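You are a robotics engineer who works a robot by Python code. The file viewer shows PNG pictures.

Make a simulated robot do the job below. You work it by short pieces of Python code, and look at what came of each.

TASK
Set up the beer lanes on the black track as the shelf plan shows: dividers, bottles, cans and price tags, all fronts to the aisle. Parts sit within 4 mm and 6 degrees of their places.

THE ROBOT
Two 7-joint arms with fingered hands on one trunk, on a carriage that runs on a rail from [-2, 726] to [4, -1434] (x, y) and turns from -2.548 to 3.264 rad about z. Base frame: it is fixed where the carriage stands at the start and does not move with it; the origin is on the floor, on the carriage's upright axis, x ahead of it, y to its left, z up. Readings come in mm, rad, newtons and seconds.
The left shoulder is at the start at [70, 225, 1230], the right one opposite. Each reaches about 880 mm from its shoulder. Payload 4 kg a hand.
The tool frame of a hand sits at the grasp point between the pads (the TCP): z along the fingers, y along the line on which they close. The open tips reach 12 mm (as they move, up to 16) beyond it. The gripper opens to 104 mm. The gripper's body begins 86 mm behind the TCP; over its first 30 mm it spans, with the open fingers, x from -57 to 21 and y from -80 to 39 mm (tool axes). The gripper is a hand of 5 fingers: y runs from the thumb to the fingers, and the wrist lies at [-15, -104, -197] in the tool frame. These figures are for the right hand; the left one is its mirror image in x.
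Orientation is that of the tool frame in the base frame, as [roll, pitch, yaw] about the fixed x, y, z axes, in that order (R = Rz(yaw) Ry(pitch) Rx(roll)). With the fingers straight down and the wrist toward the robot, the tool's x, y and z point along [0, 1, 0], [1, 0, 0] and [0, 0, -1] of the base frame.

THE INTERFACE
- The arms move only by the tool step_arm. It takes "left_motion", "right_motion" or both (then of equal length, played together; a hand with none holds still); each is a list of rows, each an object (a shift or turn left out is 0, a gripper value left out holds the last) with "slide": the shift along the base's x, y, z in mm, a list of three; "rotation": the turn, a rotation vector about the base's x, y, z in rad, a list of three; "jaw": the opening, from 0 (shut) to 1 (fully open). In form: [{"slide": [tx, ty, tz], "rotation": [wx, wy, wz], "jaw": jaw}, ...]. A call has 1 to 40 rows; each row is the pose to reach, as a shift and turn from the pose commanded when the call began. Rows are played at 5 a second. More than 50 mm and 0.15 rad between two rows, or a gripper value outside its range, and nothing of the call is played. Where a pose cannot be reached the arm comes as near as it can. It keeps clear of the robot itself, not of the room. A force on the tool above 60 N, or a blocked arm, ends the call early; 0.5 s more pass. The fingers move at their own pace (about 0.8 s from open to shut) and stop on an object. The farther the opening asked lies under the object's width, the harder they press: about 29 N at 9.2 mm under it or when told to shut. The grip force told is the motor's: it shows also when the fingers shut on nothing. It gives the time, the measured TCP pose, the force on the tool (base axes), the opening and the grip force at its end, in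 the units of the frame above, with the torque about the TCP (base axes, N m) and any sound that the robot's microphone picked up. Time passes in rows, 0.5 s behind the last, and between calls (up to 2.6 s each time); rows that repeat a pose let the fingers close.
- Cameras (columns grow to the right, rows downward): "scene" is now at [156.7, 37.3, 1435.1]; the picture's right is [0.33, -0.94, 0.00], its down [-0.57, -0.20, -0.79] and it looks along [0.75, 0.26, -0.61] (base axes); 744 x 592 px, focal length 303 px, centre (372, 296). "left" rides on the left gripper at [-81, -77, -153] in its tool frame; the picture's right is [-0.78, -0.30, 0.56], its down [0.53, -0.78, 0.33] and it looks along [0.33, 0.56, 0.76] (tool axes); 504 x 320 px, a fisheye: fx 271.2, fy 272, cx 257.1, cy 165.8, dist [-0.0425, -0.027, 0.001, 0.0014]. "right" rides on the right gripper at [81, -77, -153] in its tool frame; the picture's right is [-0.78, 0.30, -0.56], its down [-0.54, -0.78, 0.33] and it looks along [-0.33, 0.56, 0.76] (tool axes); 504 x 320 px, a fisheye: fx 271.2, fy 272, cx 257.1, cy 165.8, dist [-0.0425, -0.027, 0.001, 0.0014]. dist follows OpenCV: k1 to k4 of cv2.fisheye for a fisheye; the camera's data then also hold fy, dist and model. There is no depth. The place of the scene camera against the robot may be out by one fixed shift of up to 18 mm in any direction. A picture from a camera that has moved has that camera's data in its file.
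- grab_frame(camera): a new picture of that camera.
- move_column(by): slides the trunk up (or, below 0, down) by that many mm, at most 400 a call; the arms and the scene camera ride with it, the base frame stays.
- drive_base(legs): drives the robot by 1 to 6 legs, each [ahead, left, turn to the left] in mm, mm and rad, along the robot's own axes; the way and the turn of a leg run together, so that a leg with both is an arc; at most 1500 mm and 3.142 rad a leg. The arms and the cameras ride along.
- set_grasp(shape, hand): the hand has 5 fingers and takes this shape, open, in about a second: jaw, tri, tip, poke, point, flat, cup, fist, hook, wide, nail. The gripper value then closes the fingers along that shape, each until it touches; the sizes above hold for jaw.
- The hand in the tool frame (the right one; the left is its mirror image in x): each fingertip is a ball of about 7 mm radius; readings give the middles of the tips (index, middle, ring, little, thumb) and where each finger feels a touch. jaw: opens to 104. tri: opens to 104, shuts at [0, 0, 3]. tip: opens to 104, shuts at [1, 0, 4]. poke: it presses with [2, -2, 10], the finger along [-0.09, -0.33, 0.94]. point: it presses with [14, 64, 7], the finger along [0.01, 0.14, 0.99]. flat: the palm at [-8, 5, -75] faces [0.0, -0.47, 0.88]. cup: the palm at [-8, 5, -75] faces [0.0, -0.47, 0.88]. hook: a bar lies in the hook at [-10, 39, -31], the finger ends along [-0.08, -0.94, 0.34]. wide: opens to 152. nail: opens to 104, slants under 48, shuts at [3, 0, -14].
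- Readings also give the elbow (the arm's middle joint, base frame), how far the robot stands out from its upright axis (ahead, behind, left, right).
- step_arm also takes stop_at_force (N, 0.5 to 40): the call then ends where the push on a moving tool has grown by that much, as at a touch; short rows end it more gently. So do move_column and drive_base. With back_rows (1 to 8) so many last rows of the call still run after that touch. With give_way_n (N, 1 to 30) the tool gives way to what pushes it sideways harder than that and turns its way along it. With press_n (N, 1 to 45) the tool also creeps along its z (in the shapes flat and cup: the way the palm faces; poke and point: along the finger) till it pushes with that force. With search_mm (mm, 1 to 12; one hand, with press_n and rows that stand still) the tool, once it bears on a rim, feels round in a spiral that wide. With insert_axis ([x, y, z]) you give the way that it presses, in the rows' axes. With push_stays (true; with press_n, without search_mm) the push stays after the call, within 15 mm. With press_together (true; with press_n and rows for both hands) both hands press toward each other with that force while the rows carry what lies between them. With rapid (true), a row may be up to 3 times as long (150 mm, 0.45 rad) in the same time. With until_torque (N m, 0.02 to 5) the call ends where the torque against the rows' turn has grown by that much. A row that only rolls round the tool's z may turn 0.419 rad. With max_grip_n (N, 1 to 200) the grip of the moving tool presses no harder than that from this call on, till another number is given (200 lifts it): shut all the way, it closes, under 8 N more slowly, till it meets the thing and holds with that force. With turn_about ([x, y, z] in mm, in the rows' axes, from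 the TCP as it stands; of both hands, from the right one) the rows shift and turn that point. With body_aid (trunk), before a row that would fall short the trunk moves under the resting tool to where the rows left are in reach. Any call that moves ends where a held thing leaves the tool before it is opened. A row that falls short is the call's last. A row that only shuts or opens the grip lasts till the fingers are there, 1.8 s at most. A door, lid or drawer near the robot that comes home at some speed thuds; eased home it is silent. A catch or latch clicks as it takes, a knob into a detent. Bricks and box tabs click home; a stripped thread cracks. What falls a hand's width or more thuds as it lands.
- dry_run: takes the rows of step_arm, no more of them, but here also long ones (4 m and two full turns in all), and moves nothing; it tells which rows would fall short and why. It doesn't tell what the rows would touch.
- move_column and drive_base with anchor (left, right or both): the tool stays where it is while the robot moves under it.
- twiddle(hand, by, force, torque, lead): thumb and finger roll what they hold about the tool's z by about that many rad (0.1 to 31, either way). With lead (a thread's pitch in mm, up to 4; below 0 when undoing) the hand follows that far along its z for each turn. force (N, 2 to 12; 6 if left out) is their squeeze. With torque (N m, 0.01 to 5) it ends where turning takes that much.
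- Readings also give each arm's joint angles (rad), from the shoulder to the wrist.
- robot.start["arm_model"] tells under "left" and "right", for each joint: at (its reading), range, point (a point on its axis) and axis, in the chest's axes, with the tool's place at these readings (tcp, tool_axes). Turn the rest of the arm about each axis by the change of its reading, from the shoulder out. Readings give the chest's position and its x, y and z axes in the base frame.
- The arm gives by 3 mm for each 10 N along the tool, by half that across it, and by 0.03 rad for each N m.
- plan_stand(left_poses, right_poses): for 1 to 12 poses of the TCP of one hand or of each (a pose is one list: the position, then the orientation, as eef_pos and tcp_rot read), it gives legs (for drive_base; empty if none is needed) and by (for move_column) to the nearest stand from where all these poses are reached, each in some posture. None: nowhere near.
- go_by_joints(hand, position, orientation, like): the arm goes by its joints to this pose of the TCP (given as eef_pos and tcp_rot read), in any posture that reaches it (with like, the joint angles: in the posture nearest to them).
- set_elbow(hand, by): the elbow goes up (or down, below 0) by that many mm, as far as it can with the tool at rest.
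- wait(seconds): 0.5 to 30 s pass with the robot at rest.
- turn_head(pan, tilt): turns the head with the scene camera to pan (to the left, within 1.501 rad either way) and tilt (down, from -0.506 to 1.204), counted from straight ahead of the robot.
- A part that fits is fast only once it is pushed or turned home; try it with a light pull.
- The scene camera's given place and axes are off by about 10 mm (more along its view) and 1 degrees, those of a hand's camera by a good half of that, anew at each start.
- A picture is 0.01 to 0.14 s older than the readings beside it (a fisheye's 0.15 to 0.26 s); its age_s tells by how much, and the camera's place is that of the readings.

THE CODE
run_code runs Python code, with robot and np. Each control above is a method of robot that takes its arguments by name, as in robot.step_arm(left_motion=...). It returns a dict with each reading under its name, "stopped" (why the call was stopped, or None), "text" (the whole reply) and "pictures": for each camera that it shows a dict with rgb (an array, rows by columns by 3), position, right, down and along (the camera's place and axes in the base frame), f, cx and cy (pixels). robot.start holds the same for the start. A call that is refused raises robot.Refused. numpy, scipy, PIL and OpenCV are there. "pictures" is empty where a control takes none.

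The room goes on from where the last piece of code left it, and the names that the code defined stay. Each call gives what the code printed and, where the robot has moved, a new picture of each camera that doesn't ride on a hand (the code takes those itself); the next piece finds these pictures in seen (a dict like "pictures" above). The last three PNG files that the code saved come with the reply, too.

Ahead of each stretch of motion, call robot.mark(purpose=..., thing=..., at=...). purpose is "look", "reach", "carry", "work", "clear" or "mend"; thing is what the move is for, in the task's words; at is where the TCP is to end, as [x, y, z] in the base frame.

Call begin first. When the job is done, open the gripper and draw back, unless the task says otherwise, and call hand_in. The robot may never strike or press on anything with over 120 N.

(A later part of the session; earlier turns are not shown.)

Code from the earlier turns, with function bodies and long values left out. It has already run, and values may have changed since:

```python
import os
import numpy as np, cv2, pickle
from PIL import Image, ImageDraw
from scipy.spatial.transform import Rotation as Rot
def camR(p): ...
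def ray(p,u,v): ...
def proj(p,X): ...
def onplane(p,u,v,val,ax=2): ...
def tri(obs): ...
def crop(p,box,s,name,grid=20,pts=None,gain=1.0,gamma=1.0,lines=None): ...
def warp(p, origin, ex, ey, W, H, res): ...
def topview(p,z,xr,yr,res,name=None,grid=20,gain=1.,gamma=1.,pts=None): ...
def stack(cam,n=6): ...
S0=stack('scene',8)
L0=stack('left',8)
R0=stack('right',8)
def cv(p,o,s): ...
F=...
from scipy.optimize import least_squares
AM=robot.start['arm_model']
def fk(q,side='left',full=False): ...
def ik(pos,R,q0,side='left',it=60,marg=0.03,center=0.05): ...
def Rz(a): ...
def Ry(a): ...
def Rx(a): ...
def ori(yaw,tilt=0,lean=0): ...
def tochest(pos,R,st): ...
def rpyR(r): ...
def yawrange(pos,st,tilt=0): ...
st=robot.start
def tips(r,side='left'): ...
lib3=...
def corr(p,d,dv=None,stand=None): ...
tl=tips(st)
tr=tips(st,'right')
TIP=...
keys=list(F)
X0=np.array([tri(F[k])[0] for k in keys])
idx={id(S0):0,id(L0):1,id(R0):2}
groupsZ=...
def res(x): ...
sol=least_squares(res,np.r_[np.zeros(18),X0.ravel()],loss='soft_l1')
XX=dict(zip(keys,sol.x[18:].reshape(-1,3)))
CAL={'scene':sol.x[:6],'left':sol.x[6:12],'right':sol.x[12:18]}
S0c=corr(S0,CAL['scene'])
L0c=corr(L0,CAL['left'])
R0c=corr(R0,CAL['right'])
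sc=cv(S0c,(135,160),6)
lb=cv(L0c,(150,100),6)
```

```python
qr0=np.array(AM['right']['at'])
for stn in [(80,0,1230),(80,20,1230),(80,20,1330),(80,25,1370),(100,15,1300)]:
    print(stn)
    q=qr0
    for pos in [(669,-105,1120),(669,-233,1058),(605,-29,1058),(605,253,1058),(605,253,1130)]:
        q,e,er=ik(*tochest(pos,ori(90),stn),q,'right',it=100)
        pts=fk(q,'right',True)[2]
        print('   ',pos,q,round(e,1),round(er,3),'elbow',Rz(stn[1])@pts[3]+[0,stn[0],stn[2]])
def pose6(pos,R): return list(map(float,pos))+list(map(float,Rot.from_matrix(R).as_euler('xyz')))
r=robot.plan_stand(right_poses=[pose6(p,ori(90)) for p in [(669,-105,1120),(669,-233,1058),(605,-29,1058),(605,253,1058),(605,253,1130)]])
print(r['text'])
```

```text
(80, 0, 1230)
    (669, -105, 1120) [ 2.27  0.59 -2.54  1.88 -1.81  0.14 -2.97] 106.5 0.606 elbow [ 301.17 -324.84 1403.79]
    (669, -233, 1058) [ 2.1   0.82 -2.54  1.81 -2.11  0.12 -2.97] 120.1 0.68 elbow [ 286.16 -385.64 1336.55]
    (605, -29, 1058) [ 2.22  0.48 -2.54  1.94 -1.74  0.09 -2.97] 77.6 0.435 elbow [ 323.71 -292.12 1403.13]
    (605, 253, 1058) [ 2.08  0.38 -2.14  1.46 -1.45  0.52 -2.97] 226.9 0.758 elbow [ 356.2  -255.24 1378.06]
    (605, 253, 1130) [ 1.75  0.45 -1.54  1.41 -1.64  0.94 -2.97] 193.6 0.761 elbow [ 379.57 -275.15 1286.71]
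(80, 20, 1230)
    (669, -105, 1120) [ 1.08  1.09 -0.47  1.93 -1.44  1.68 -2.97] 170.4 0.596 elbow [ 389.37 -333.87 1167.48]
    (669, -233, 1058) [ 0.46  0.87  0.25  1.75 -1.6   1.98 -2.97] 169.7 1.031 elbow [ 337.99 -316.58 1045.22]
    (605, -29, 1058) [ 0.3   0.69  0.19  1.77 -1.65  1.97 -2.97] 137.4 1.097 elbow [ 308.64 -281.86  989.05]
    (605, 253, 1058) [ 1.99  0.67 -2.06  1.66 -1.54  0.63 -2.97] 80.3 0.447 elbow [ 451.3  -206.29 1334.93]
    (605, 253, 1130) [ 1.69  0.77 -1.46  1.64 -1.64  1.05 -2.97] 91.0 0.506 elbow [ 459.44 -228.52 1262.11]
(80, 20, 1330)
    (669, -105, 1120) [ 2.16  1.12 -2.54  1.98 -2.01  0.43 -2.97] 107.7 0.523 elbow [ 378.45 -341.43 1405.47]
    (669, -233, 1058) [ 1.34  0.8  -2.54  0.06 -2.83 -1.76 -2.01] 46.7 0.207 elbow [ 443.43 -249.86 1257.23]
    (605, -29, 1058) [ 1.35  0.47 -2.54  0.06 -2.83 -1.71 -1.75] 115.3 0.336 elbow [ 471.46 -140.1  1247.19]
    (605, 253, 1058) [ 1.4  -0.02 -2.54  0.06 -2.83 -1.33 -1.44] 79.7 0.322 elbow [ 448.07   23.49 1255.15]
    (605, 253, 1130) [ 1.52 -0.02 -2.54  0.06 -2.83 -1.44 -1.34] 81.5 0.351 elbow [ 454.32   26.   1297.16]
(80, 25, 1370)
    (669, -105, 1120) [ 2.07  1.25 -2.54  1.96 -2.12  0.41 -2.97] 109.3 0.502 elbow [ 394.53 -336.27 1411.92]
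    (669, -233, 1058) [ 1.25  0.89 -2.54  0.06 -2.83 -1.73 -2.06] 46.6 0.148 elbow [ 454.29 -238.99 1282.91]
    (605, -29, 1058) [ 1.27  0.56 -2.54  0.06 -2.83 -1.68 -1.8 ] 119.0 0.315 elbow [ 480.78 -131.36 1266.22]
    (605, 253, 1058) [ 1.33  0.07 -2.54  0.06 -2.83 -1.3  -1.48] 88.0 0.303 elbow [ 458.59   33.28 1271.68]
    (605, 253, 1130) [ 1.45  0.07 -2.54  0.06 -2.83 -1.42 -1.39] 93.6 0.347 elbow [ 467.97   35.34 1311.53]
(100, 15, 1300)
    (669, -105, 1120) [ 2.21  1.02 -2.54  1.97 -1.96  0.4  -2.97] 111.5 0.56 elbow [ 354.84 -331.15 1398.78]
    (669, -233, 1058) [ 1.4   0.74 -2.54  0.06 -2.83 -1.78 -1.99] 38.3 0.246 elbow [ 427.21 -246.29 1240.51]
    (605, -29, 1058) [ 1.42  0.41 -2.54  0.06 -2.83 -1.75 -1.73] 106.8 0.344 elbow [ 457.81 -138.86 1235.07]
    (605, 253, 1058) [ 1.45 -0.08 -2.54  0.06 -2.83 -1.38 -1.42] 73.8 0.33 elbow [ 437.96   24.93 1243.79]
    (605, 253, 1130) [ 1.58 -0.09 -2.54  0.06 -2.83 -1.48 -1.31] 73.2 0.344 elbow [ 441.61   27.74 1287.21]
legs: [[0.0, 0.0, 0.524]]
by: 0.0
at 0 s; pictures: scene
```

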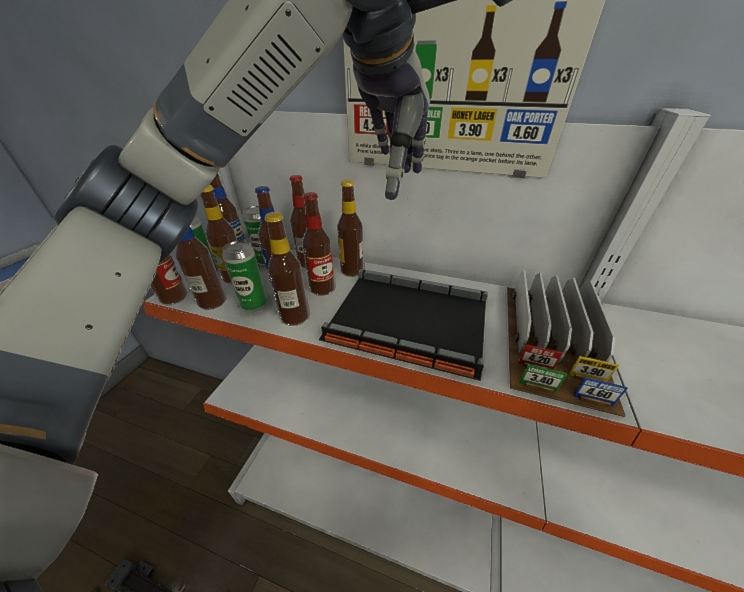

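```python
qr1=qr0.copy(); qr1[4]+=np.pi; qr1[5]*=-1; qr1[6]+=np.pi
print(fk(qr1,'right'))
for stn in [(0,30,1230),(80,20,1230),(60,25,1230),(60,25,1300),(60,25,1370)]:
    print(stn)
    q=qr1
    for pos in [(669,-105,1120),(669,-233,1058),(605,-29,1058),(605,253,1058),(605,253,1130)]:
        q,e,er=ik(*tochest(pos,ori(90),stn),q,'right',it=100)
        pts=fk(q,'right',True)[2]
        print('   ',pos,q,round(e,1),round(er,3),'elbow',Rz(stn[1])@pts[3]+[0,stn[0],stn[2]])
r=robot.dry_run(right_motion=[{'slide':[150,120,-100],'rotation':[0,0,0.8]},{'slide':[200,160,-160],'rotation':[0,0,1.57]}])
print(r['text'])
```

```text
(array([ 420.73, -265.66,   53.88]), array([[ 0.,  1.,  0.],
       [ 1., -0.,  0.],
       [ 0.,  0., -1.]]))
(0, 30, 1230)
    (669, -105, 1120) [ 1.48  1.29 -1.19  1.45  2.01 -1.44 -0.86] 0.0 0.0 elbow [ 430.   -383.44 1227.35]
    (669, -233, 1058) [ 1.24  1.5  -1.14  1.34  2.13 -1.44 -1.22] 0.0 0.0 elbow [ 378.84 -431.21 1224.44]
    (605, -29, 1058) [ 1.22  1.29 -1.08  1.77  1.88 -1.21 -0.63] 0.0 0.0 elbow [ 427.63 -384.27 1200.83]
    (605, 253, 1058) [ 1.39  0.52 -1.18  1.33  1.53 -1.2  -0.31] 0.0 0.0 elbow [ 509.82 -143.51 1181.48]
    (605, 253, 1130) [ 1.52  0.5  -1.17  1.29  1.6  -1.3  -0.29] 0.0 0.0 elbow [ 512.64 -134.59 1221.48]
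(80, 20, 1230)
    (669, -105, 1120) [ 1.5   1.11 -1.19  1.26  2.01 -1.55 -1.02] 0.0 0.0 elbow [ 400.85 -329.63 1226.4 ]
    (669, -233, 1058) [ 1.33  1.25 -1.12  1.07  2.03 -1.61 -1.36] 0.0 0.0 elbow [ 367.64 -362.35 1208.77]
    (605, -29, 1058) [ 1.26  1.16 -1.09  1.65  1.91 -1.31 -0.79] 0.0 0.0 elbow [ 385.65 -343.19 1192.31]
    (605, 253, 1058) [ 1.39  0.47 -1.19  1.34  1.6  -1.22 -0.42] 0.0 0.0 elbow [ 479.12 -130.1  1181.84]
    (605, 253, 1130) [ 1.52  0.44 -1.17  1.3   1.66 -1.32 -0.39] 0.0 0.0 elbow [ 482.91 -121.47 1221.54]
(60, 25, 1230)
    (669, -105, 1120) [ 1.49  1.24 -1.19  1.35  2.02 -1.51 -0.98] 0.0 0.0 elbow [ 408.11 -346.04 1227.25]
    (669, -233, 1058) [ 1.27  1.39 -1.11  1.18  2.09 -1.56 -1.33] 0.0 0.0 elbow [ 368.85 -381.81 1215.57]
    (605, -29, 1058) [ 1.22  1.27 -1.07  1.71  1.92 -1.27 -0.75] 0.0 0.0 elbow [ 396.22 -356.27 1199.12]
    (605, 253, 1058) [ 1.38  0.55 -1.18  1.4   1.57 -1.21 -0.36] 0.0 0.0 elbow [ 494.63 -136.91 1179.88]
    (605, 253, 1130) [ 1.51  0.53 -1.17  1.35  1.65 -1.31 -0.34] 0.0 0.0 elbow [ 498.66 -128.22 1219.74]
(60, 25, 1300)
    (669, -105, 1120) [ 1.33  1.27 -1.2   1.38  2.03 -1.37 -1.06] 0.0 0.0 elbow [ 400.02 -353.55 1278.99]
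    (669, -233, 1058) [ 1.05  1.38 -1.06  1.17  2.12 -1.42 -1.43] 0.0 0.0 elbow [ 366.65 -382.02 1268.08]
    (605, -29, 1058) [ 1.01  1.26 -1.01  1.71  1.87 -1.15 -0.83] 0.0 0.0 elbow [ 390.6  -357.37 1244.67]
    (605, 253, 1058) [ 1.22  0.54 -1.14  1.39  1.48 -1.15 -0.41] 0.0 0.0 elbow [ 484.82 -138.02 1205.35]
    (605, 253, 1130) [ 1.35  0.54 -1.13  1.39  1.55 -1.24 -0.36] 0.0 0.0 elbow [ 493.83 -134.28 1243.75]
(60, 25, 1370)
    (669, -105, 1120) [ 1.19  1.26 -1.22  1.37  2.05 -1.23 -1.16] 0.0 0.0 elbow [ 397.79 -353.55 1331.07]
    (669, -233, 1058) [ 0.84  1.32 -0.97  1.11  2.13 -1.33 -1.53] 0.0 0.0 elbow [ 370.49 -374.49 1311.86]
    (605, -29, 1058) [ 0.81  1.21 -0.94  1.66  1.81 -1.05 -0.91] 0.0 0.0 elbow [ 387.03 -351.97 1284.54]
    (605, 253, 1058) [ 1.08  0.51 -1.1   1.33  1.39 -1.09 -0.49] 0.0 0.0 elbow [ 469.87 -134.06 1233.39]
    (605, 253, 1130) [ 1.2   0.53 -1.09  1.39  1.45 -1.18 -0.41] 0.0 0.0 elbow [ 483.01 -135.53 1268.77]
right hand would fall short: row 2 (row 2: joint 7 at its end (1 is at the shoulder); short by 87.0 mm and 0.768 rad; another posture of the arm reaches the last pose; with body_aid the robot looks for a place from which the rows are in reach)
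right fingertips at the last pose, as now bent (base frame): [[615.0, -48.0, 1121.0], [632.0, -47.0, 1120.0], [649.0, -47.0, 1124.0], [664.0, -49.0, 1143.0], [620.0, -165.0, 1122.0]]
at 0 s; pictures: scene
```

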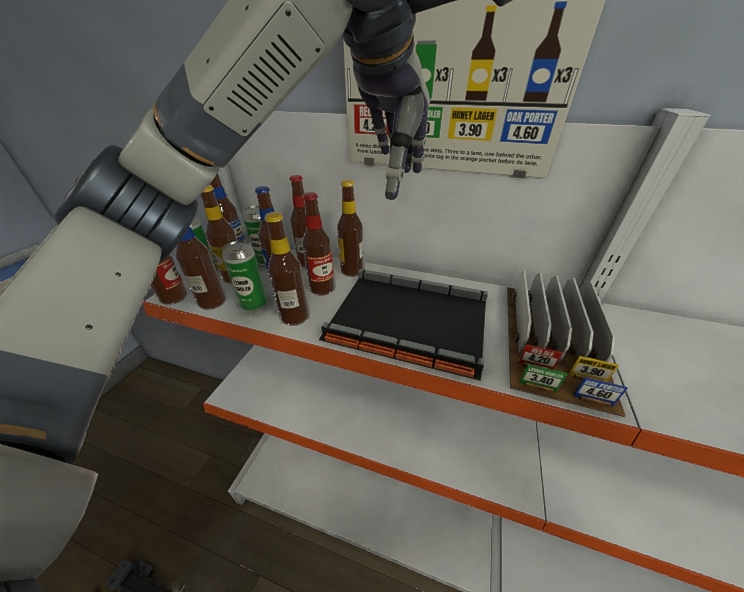

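```python
Rt=rpyR(st['right_tcp_rot']); Tp=np.array(st['right_eef_pos'])
ims=[]
for tilt,gx in [(0,75),(20,75),(0,45),(-15,75)]:
    Rg=Ry(-tilt)@ori(90)
    out=np.array([[-gx,0,-58],[-gx,0,-20],[-gx+26,0,6],[192-gx,0,6],[218-gx,0,-20],[218-gx,0,-58],[-gx,0,-58]],float)
    W=Tp+(out@Rg)@Rt.T
    ims.append(np.array(crop(R0c,(0,0,504,320),1,'t.png',grid=0,lines=list(zip(W[:-1],W[1:])))))
Image.fromarray(np.vstack([np.hstack(ims[:2]),np.hstack(ims[2:])])).save('a.png'); os.remove('t.png')
stn=(60,25,1230)
qt,e,er=ik(*tochest((660,-105,1170),ori(90),stn),[1.5,1.24,-1.19,1.35,2.02,-1.51,-.98],'right',it=100); print(qt,e,er)
for s in np.linspace(0,1,11):
    p,R=fk(qr0*(1-s)+qt*s,'right'); print(Rz(25)@p+[0,60,1230])
```

```text
[ 1.6   1.22 -1.17  1.34  2.02 -1.61 -0.91] 0.012636615951461162 6.541339484865821e-05
[ 493.48   -3.05 1283.9 ]
[ 440.72   70.51 1305.3 ]
[ 403.77  116.18 1383.29]
[ 421.34  123.06 1491.56]
[ 505.03   91.42 1581.21]
[ 631.26   33.94 1606.83]
[ 753.02  -28.48 1551.21]
[ 824.16  -75.7  1434.57]
[ 822.07  -98.05 1303.49]
[ 756.29 -101.56 1206.47]
[ 660.   -104.99 1169.99]
at 0 s; pictures: a.png
```

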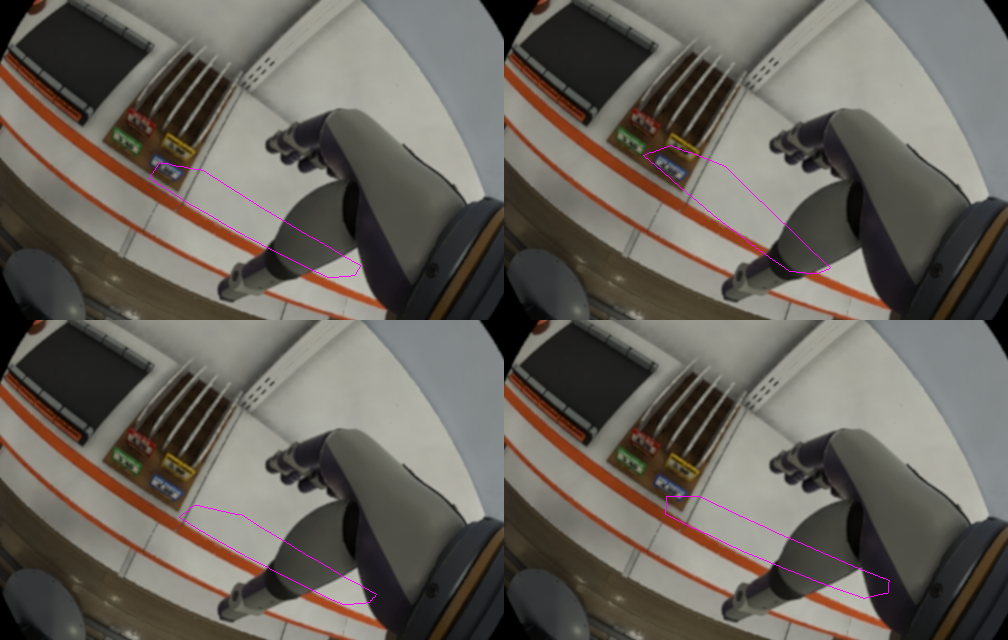

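```python
def short(r,side='right'):
    print('t',r['time'],'stopped',r['stopped'],'pos',r[side+'_eef_pos'],'rot',r[side+'_tcp_rot'],'F',r[side+'_contact_force'],'T',r[side+'_ft_torque'],'w',r[side+'_width'],'gf',r[side+'_gripper_force'],'q',r[side+'_joint angles'])
    for k in r:
        if 'sound' in k or 'touch' in k or 'heard' in k: print('  ',k,r[k])
pt=Rz(-30)@np.array([600,-105,1190.]); Rp=ori(60)
qt,e,er=ik(*tochest(pt,Rp,(0,0,1230)),[1.5,1.24,-1.19,1.35,2.02,-1.51,-.98],'right',it=100); print(qt,e)
robot.mark(purpose='reach',thing='first divider',at=[600,-105,1190])
r=robot.set_grasp(shape='tri',hand='right'); print(r['right_fingertips'])
r=robot.go_by_joints(hand='right',position=pt.tolist(),orientation=Rot.from_matrix(Rp).as_euler('xyz').tolist(),like=qt.tolist())
print(r['text'])
```

```text
[ 1.59  1.38 -1.11  1.68  2.05 -1.54 -0.64] 0.01172169658491035
[[8.3, 58.1, 2.6], [-9.1, 59.2, 4.2], [-25.2, -7.4, -50.7], [-36.8, -10.1, -55.5], [-0.4, -59.0, 2.0]]
time: 6.1
left_eef_pos: [560.0, 123.0, 1305.8]
left_tcp_rot: [-3.141, 0.0, 1.572]
left_contact_force: [-0.2, 0.0, 0.6]
left_ft_torque: [0.0, -0.02, -0.01]
left_width: 103.4
left_gripper_force: 0.0
left_shape: jaw
left_fingertips: [[-6.3, 58.1, 3.1], [11.6, 58.8, 3.8], [28.9, 60.2, 0.4], [42.9, 56.8, -19.3], [-0.2, -59.4, 2.2]]
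left_joint angles: [1.773, 0.501, -0.986, 1.642, 1.185, -1.932, 0.955]
left_elbow: [367.0, 373.8, 1305.3]
right_eef_pos: [466.0, -391.3, 1189.8]
right_tcp_rot: [-3.14, 0.003, 2.616]
right_contact_force: [-0.5, -0.6, 0.0]
right_ft_torque: [-0.03, 0.0, -0.01]
right_width: 102.2
right_gripper_force: 0.0
right_shape: tri
right_fingertips: [[8.3, 58.1, 2.6], [-9.1, 59.2, 4.2], [-25.3, -7.1, -55.2], [-36.0, -7.8, -61.1], [-0.2, -60.3, 2.7]]
right_joint angles: [1.464, 1.374, -0.97, 1.681, 2.019, -1.559, -0.632]
right_elbow: [153.9, -554.5, 1233.6]
trunk travel left (down, up): [-725.0, 215.0]
robot x, y, heading: [-1.8, 4.6, 0.002]
stands out: [636.0, 228.0, 947.0, 1654.0]
chest position: [0.5, -0.1, 1232.9]
chest axes: [[1.0, 0.0, 0.0], [0.0, 1.0, 0.0], [0.0, 0.0, 1.0]]
head pan, tilt: [0.337, 0.653]
at 6 s; pictures: scene
```

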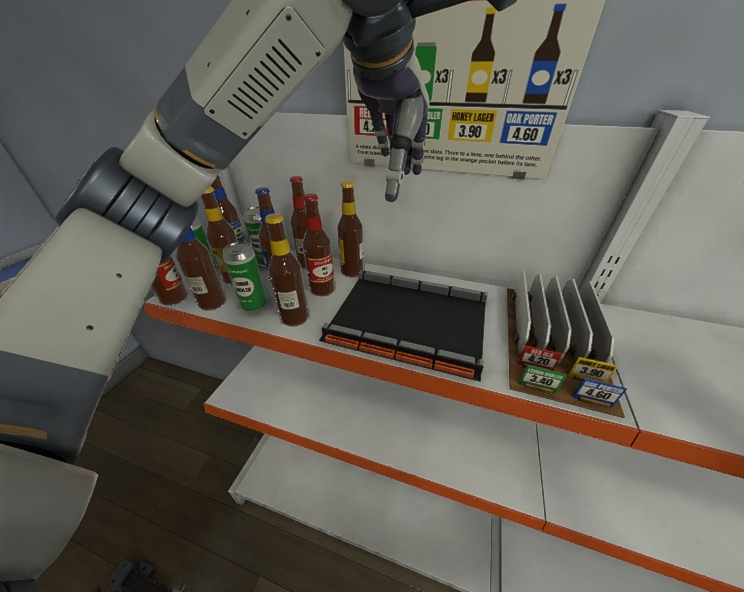

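```python
R1=stack('right',4); rR1=r
robot.mark(purpose='reach',thing='first divider',at=[600,-105,1190])
r=robot.drive_base(legs=[[0,0,0.524]]); short(r); print(r['robot x, y, heading'],r['chest position'],r['chest axes'])
r=robot.turn_head(pan=-0.42,tilt=0.68); print(r['text'])
S2=stack('scene',6); R2=stack('right',4); L2=stack('left',4); r2=r
crop(R1,(0,0,504,320),3,'a.png',gamma=0.7); crop(R2,(0,0,504,320),3,'b.png',gamma=0.7); crop(L2,(0,0,504,320),3,'c.png',gamma=0.7)
```

```text
t 8.2 stopped None pos [600.1, -103.5, 1190.1] rot [-3.139, 0.004, 3.141] F [0.0, -0.2, 0.0] T [0.04, 0.02, 0.02] w 102.2 gf 0.1 q [1.466, 1.372, -0.97, 1.681, 2.018, -1.559, -0.632]
[0.4, -1.2, 0.527] [-0.8, -1.2, 1232.6] [[0.8648, 0.5022, 0.0001], [-0.5022, 0.8648, 0.0006], [0.0002, -0.0006, 1.0]]
time: 9.7
left_eef_pos: [421.3, 387.0, 1306.1]
left_tcp_rot: [3.141, 0.0, 2.096]
left_contact_force: [0.1, -0.1, -0.2]
left_ft_torque: [-0.03, 0.0, 0.0]
left_width: 103.4
left_gripper_force: 0.0
left_shape: jaw
left_fingertips: [[-6.3, 58.1, 3.1], [11.6, 58.8, 3.8], [28.9, 60.2, 0.4], [42.9, 56.8, -19.3], [-0.2, -59.4, 2.2]]
left_joint angles: [1.773, 0.501, -0.986, 1.642, 1.185, -1.932, 0.955]
left_elbow: [129.5, 508.9, 1303.4]
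right_eef_pos: [601.9, -101.8, 1190.5]
right_tcp_rot: [-3.138, 0.004, 3.141]
right_contact_force: [-0.2, -0.2, -0.3]
right_ft_torque: [0.0, 0.01, 0.0]
right_width: 102.2
right_gripper_force: 0.1
right_shape: tri
right_fingertips: [[8.3, 58.1, 2.6], [-9.1, 59.2, 4.2], [-25.3, -7.1, -55.2], [-36.0, -7.8, -61.1], [-0.2, -60.3, 2.7]]
right_joint angles: [1.466, 1.372, -0.97, 1.681, 2.018, -1.559, -0.632]
right_elbow: [413.1, -402.0, 1235.4]
trunk travel left (down, up): [-728.0, 212.0]
robot x, y, heading: [0.4, -1.2, 0.529]
stands out: [636.0, 936.0, 883.0, 1495.0]
chest position: [0.5, 0.2, 1232.8]
chest axes: [[0.8645, 0.5027, 0.0], [-0.5027, 0.8645, 0.0], [0.0, 0.0, 1.0]]
head pan, tilt: [-0.421, 0.681]
at 10 s; pictures: scene, a.png, b.png, c.png
```

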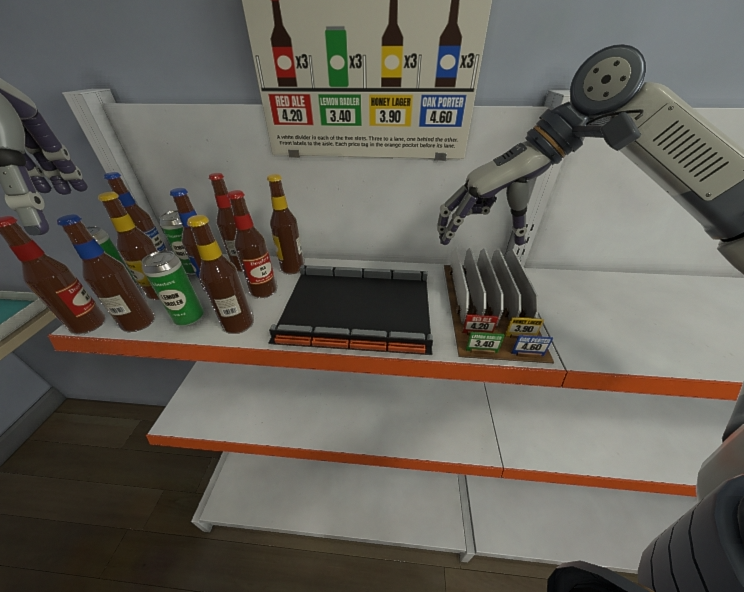

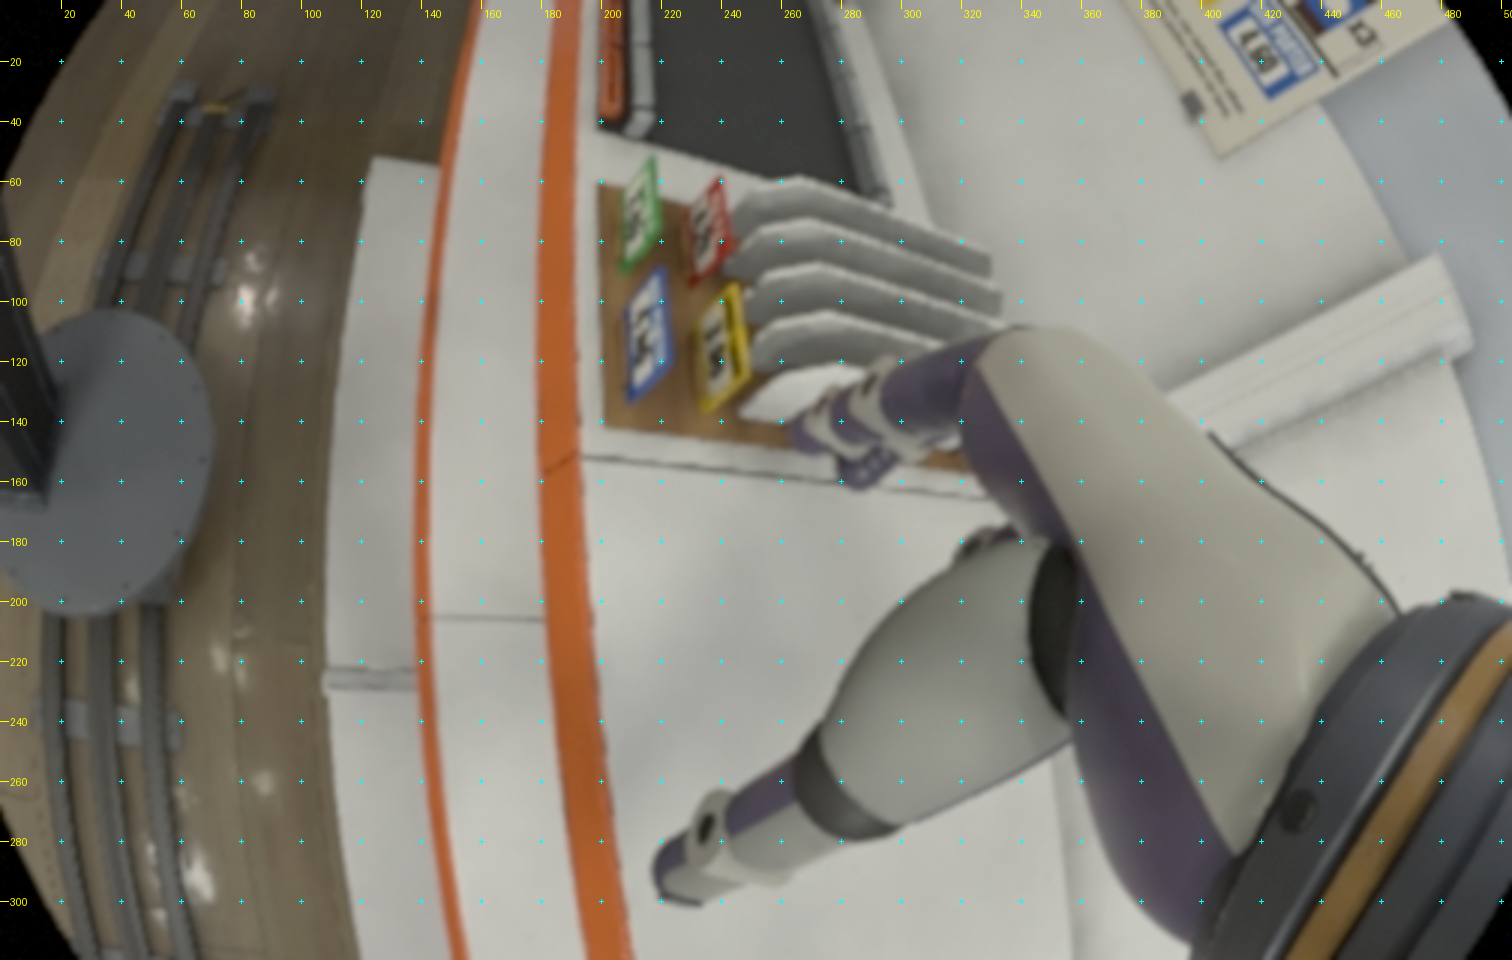

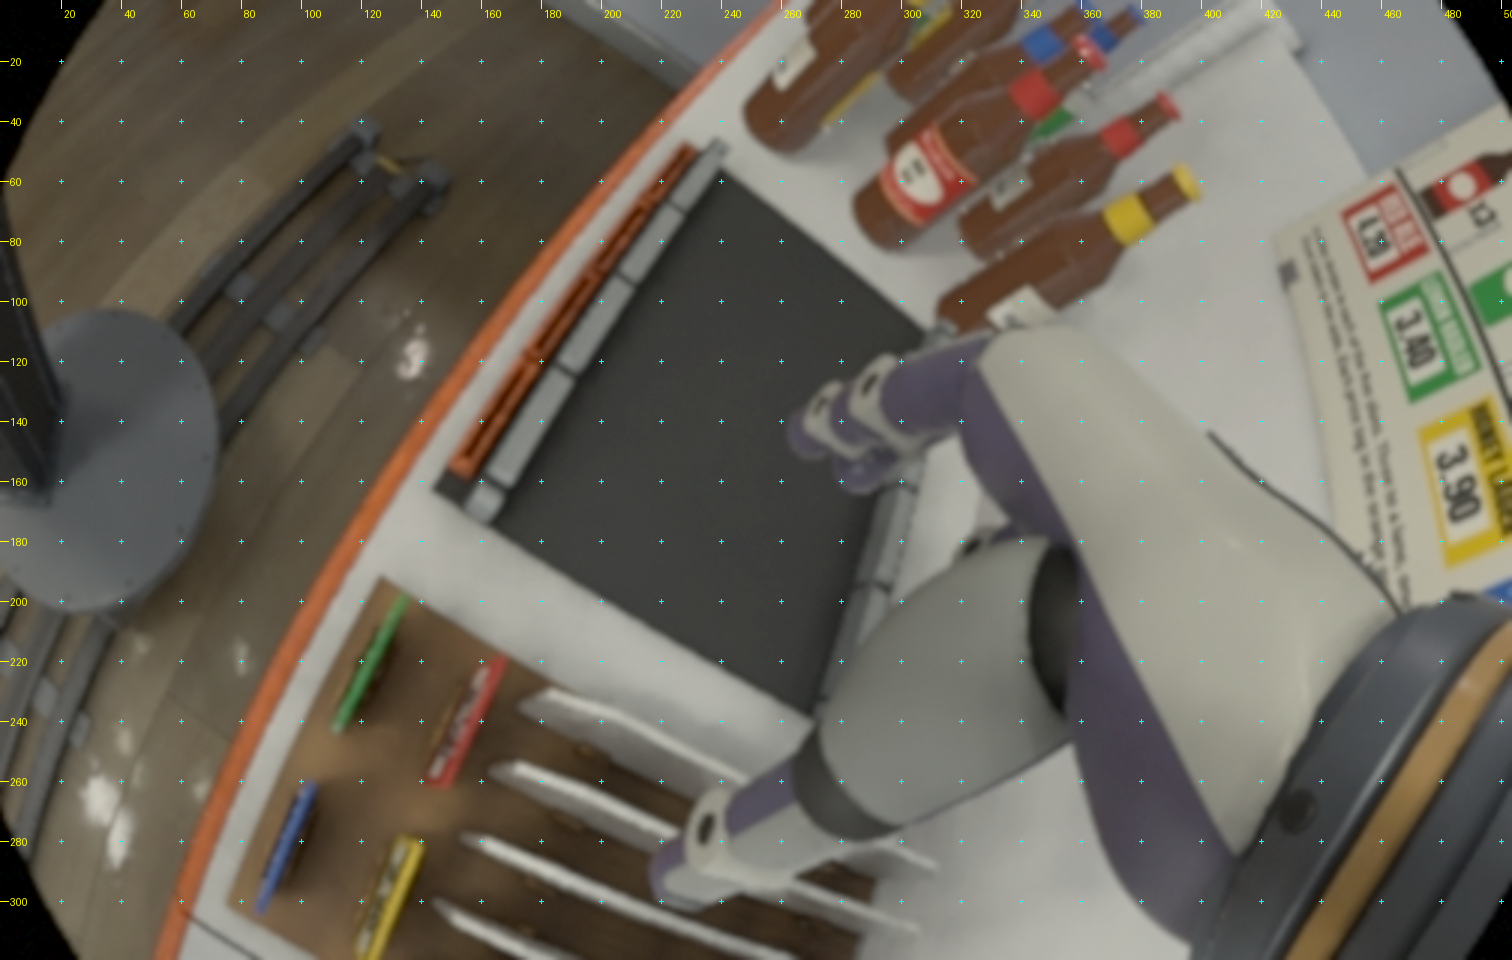

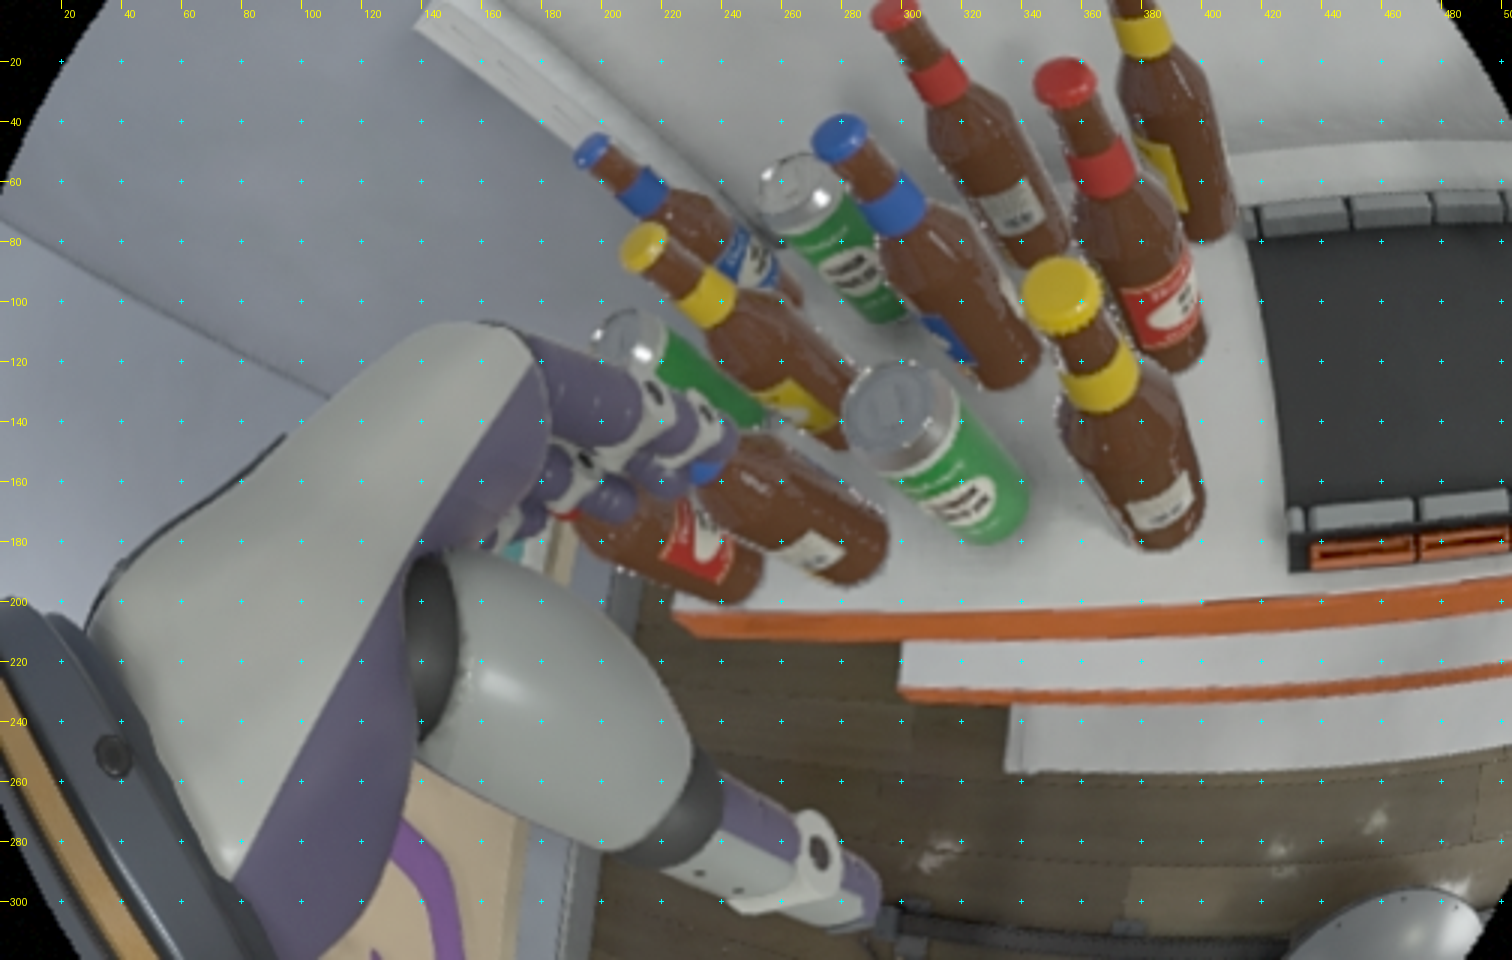

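```python
crop(S2,(262,250,442,365),8,'a.png',gamma=0.6,grid=10)
crop(S2,(430,190,570,370),7,'b.png',gamma=0.7,grid=10)
crop(R2,(135,35,325,250),6,'c.png',gamma=0.6,grid=10)
```

```text
at 10 s; pictures: a.png, b.png, c.png
```

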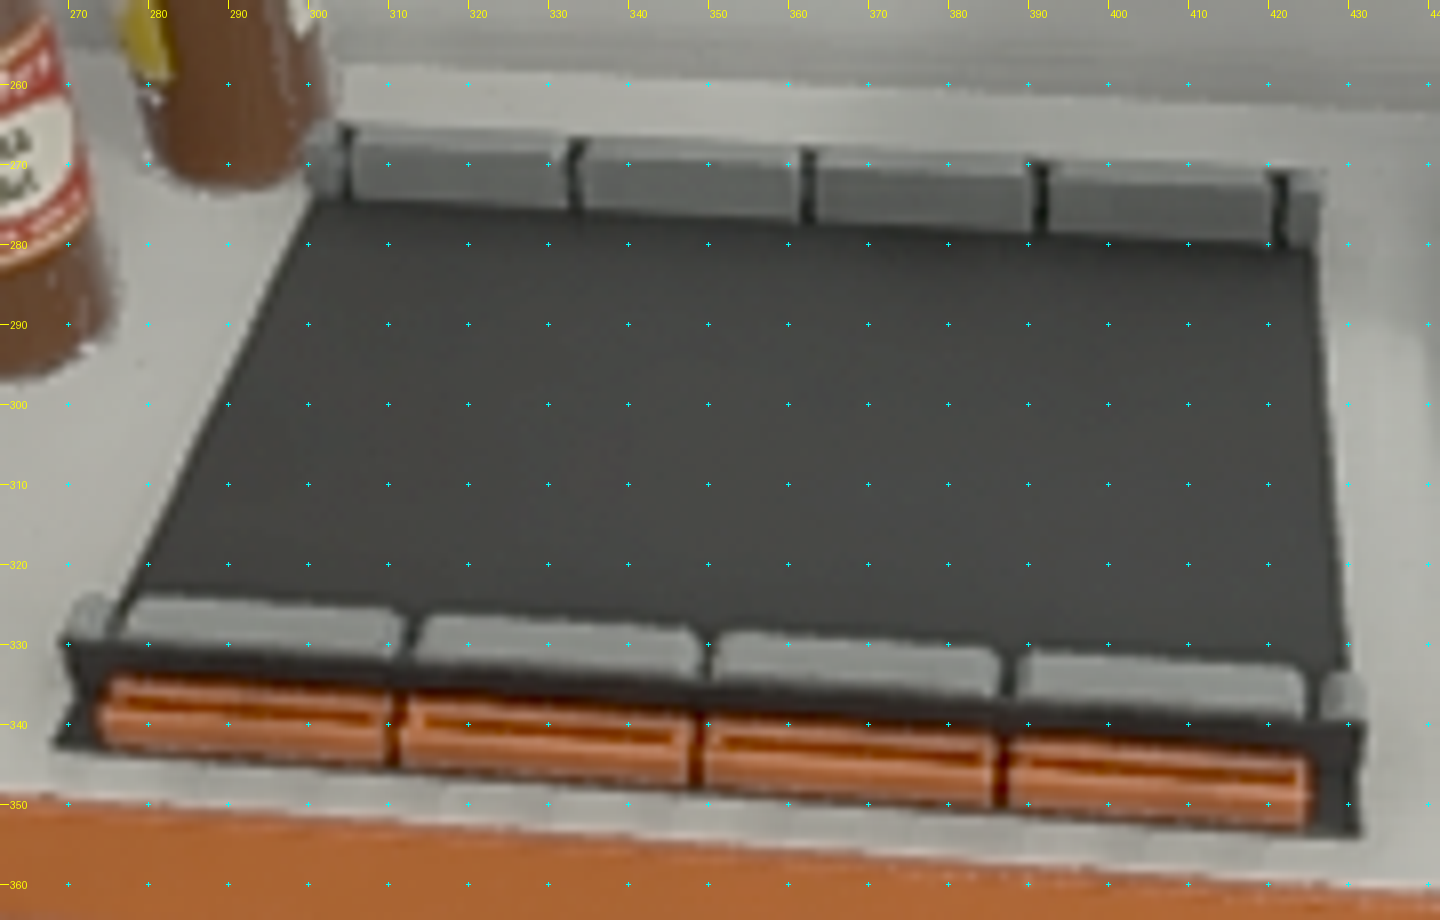

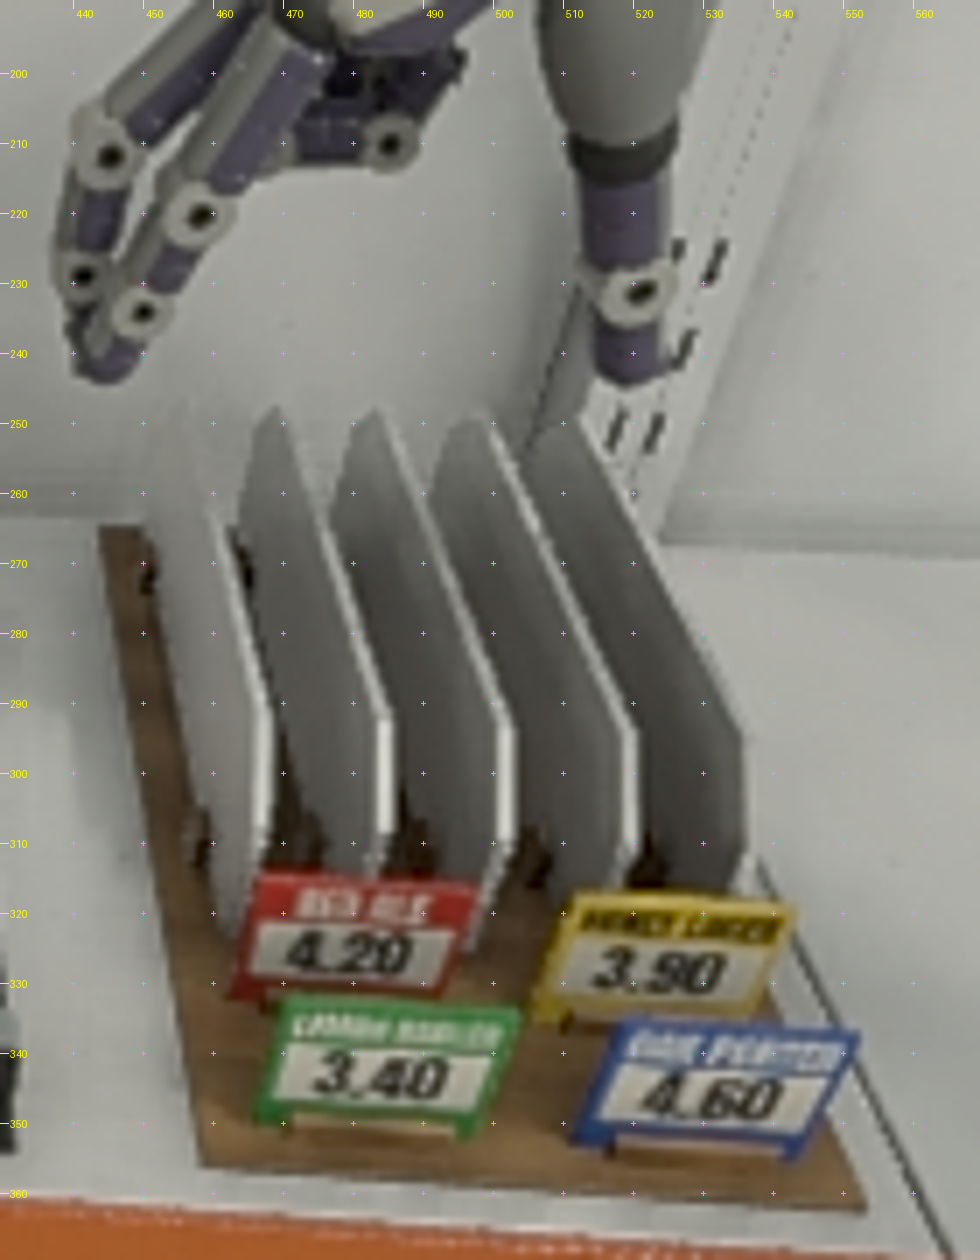

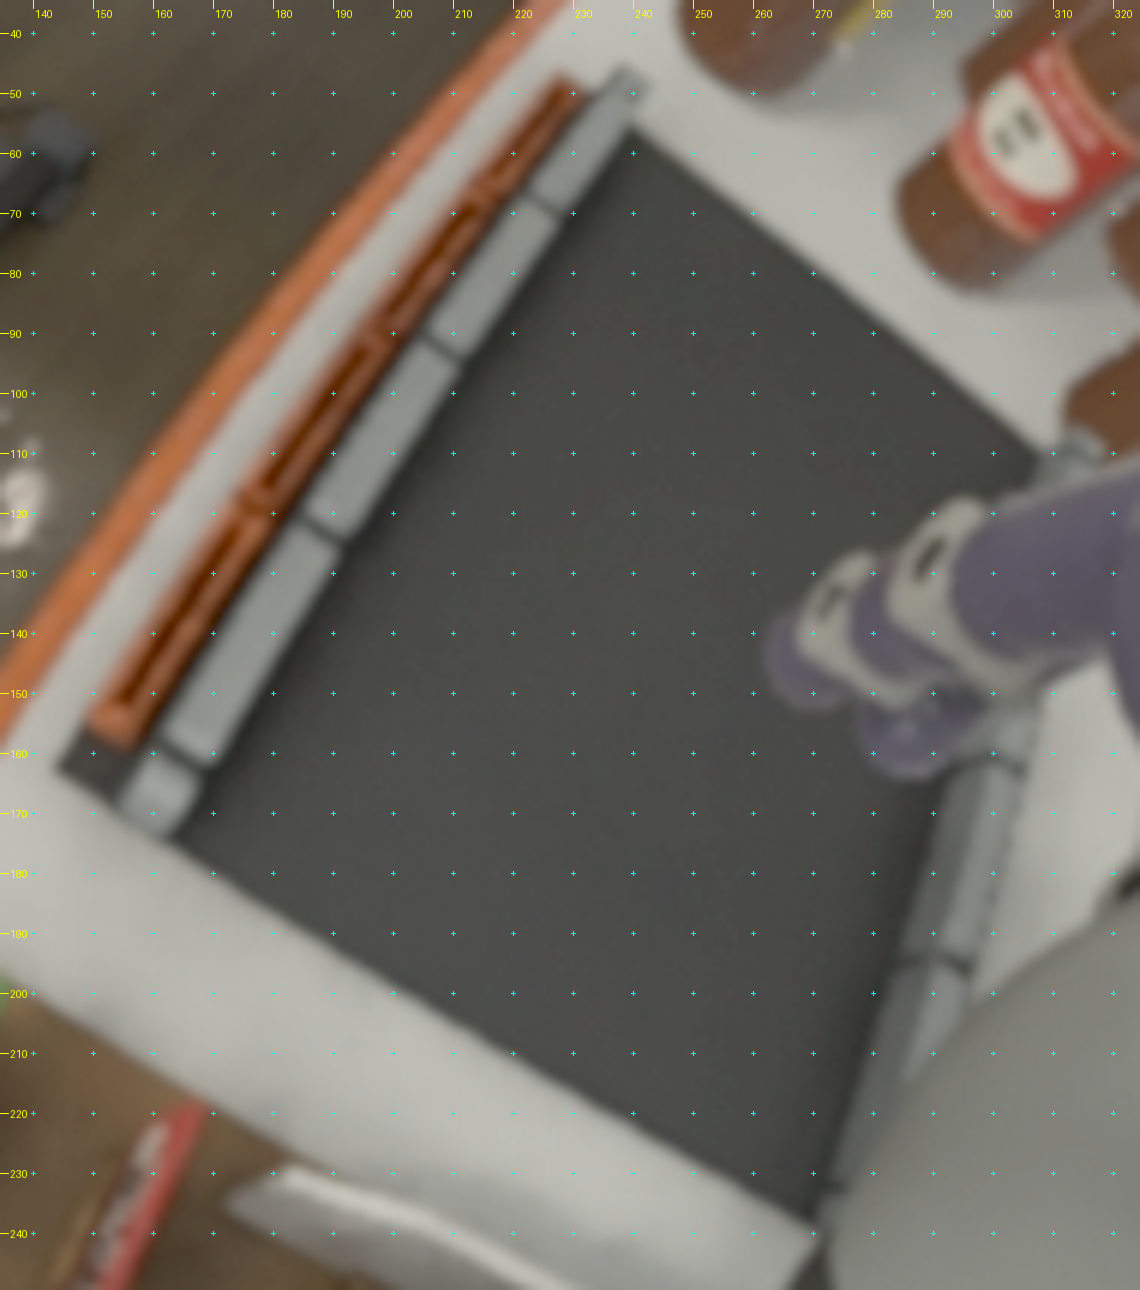

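```python
crop(R2,(65,180,325,320),6,'a.png',gamma=0.7,grid=10)
crop(R1,(185,0,345,165),7,'b.png',gamma=0.7,grid=10)
crop(L2,(400,50,504,205),8,'c.png',gamma=0.6,grid=10)
```

```text
at 10 s; pictures: a.png, b.png, c.png
```

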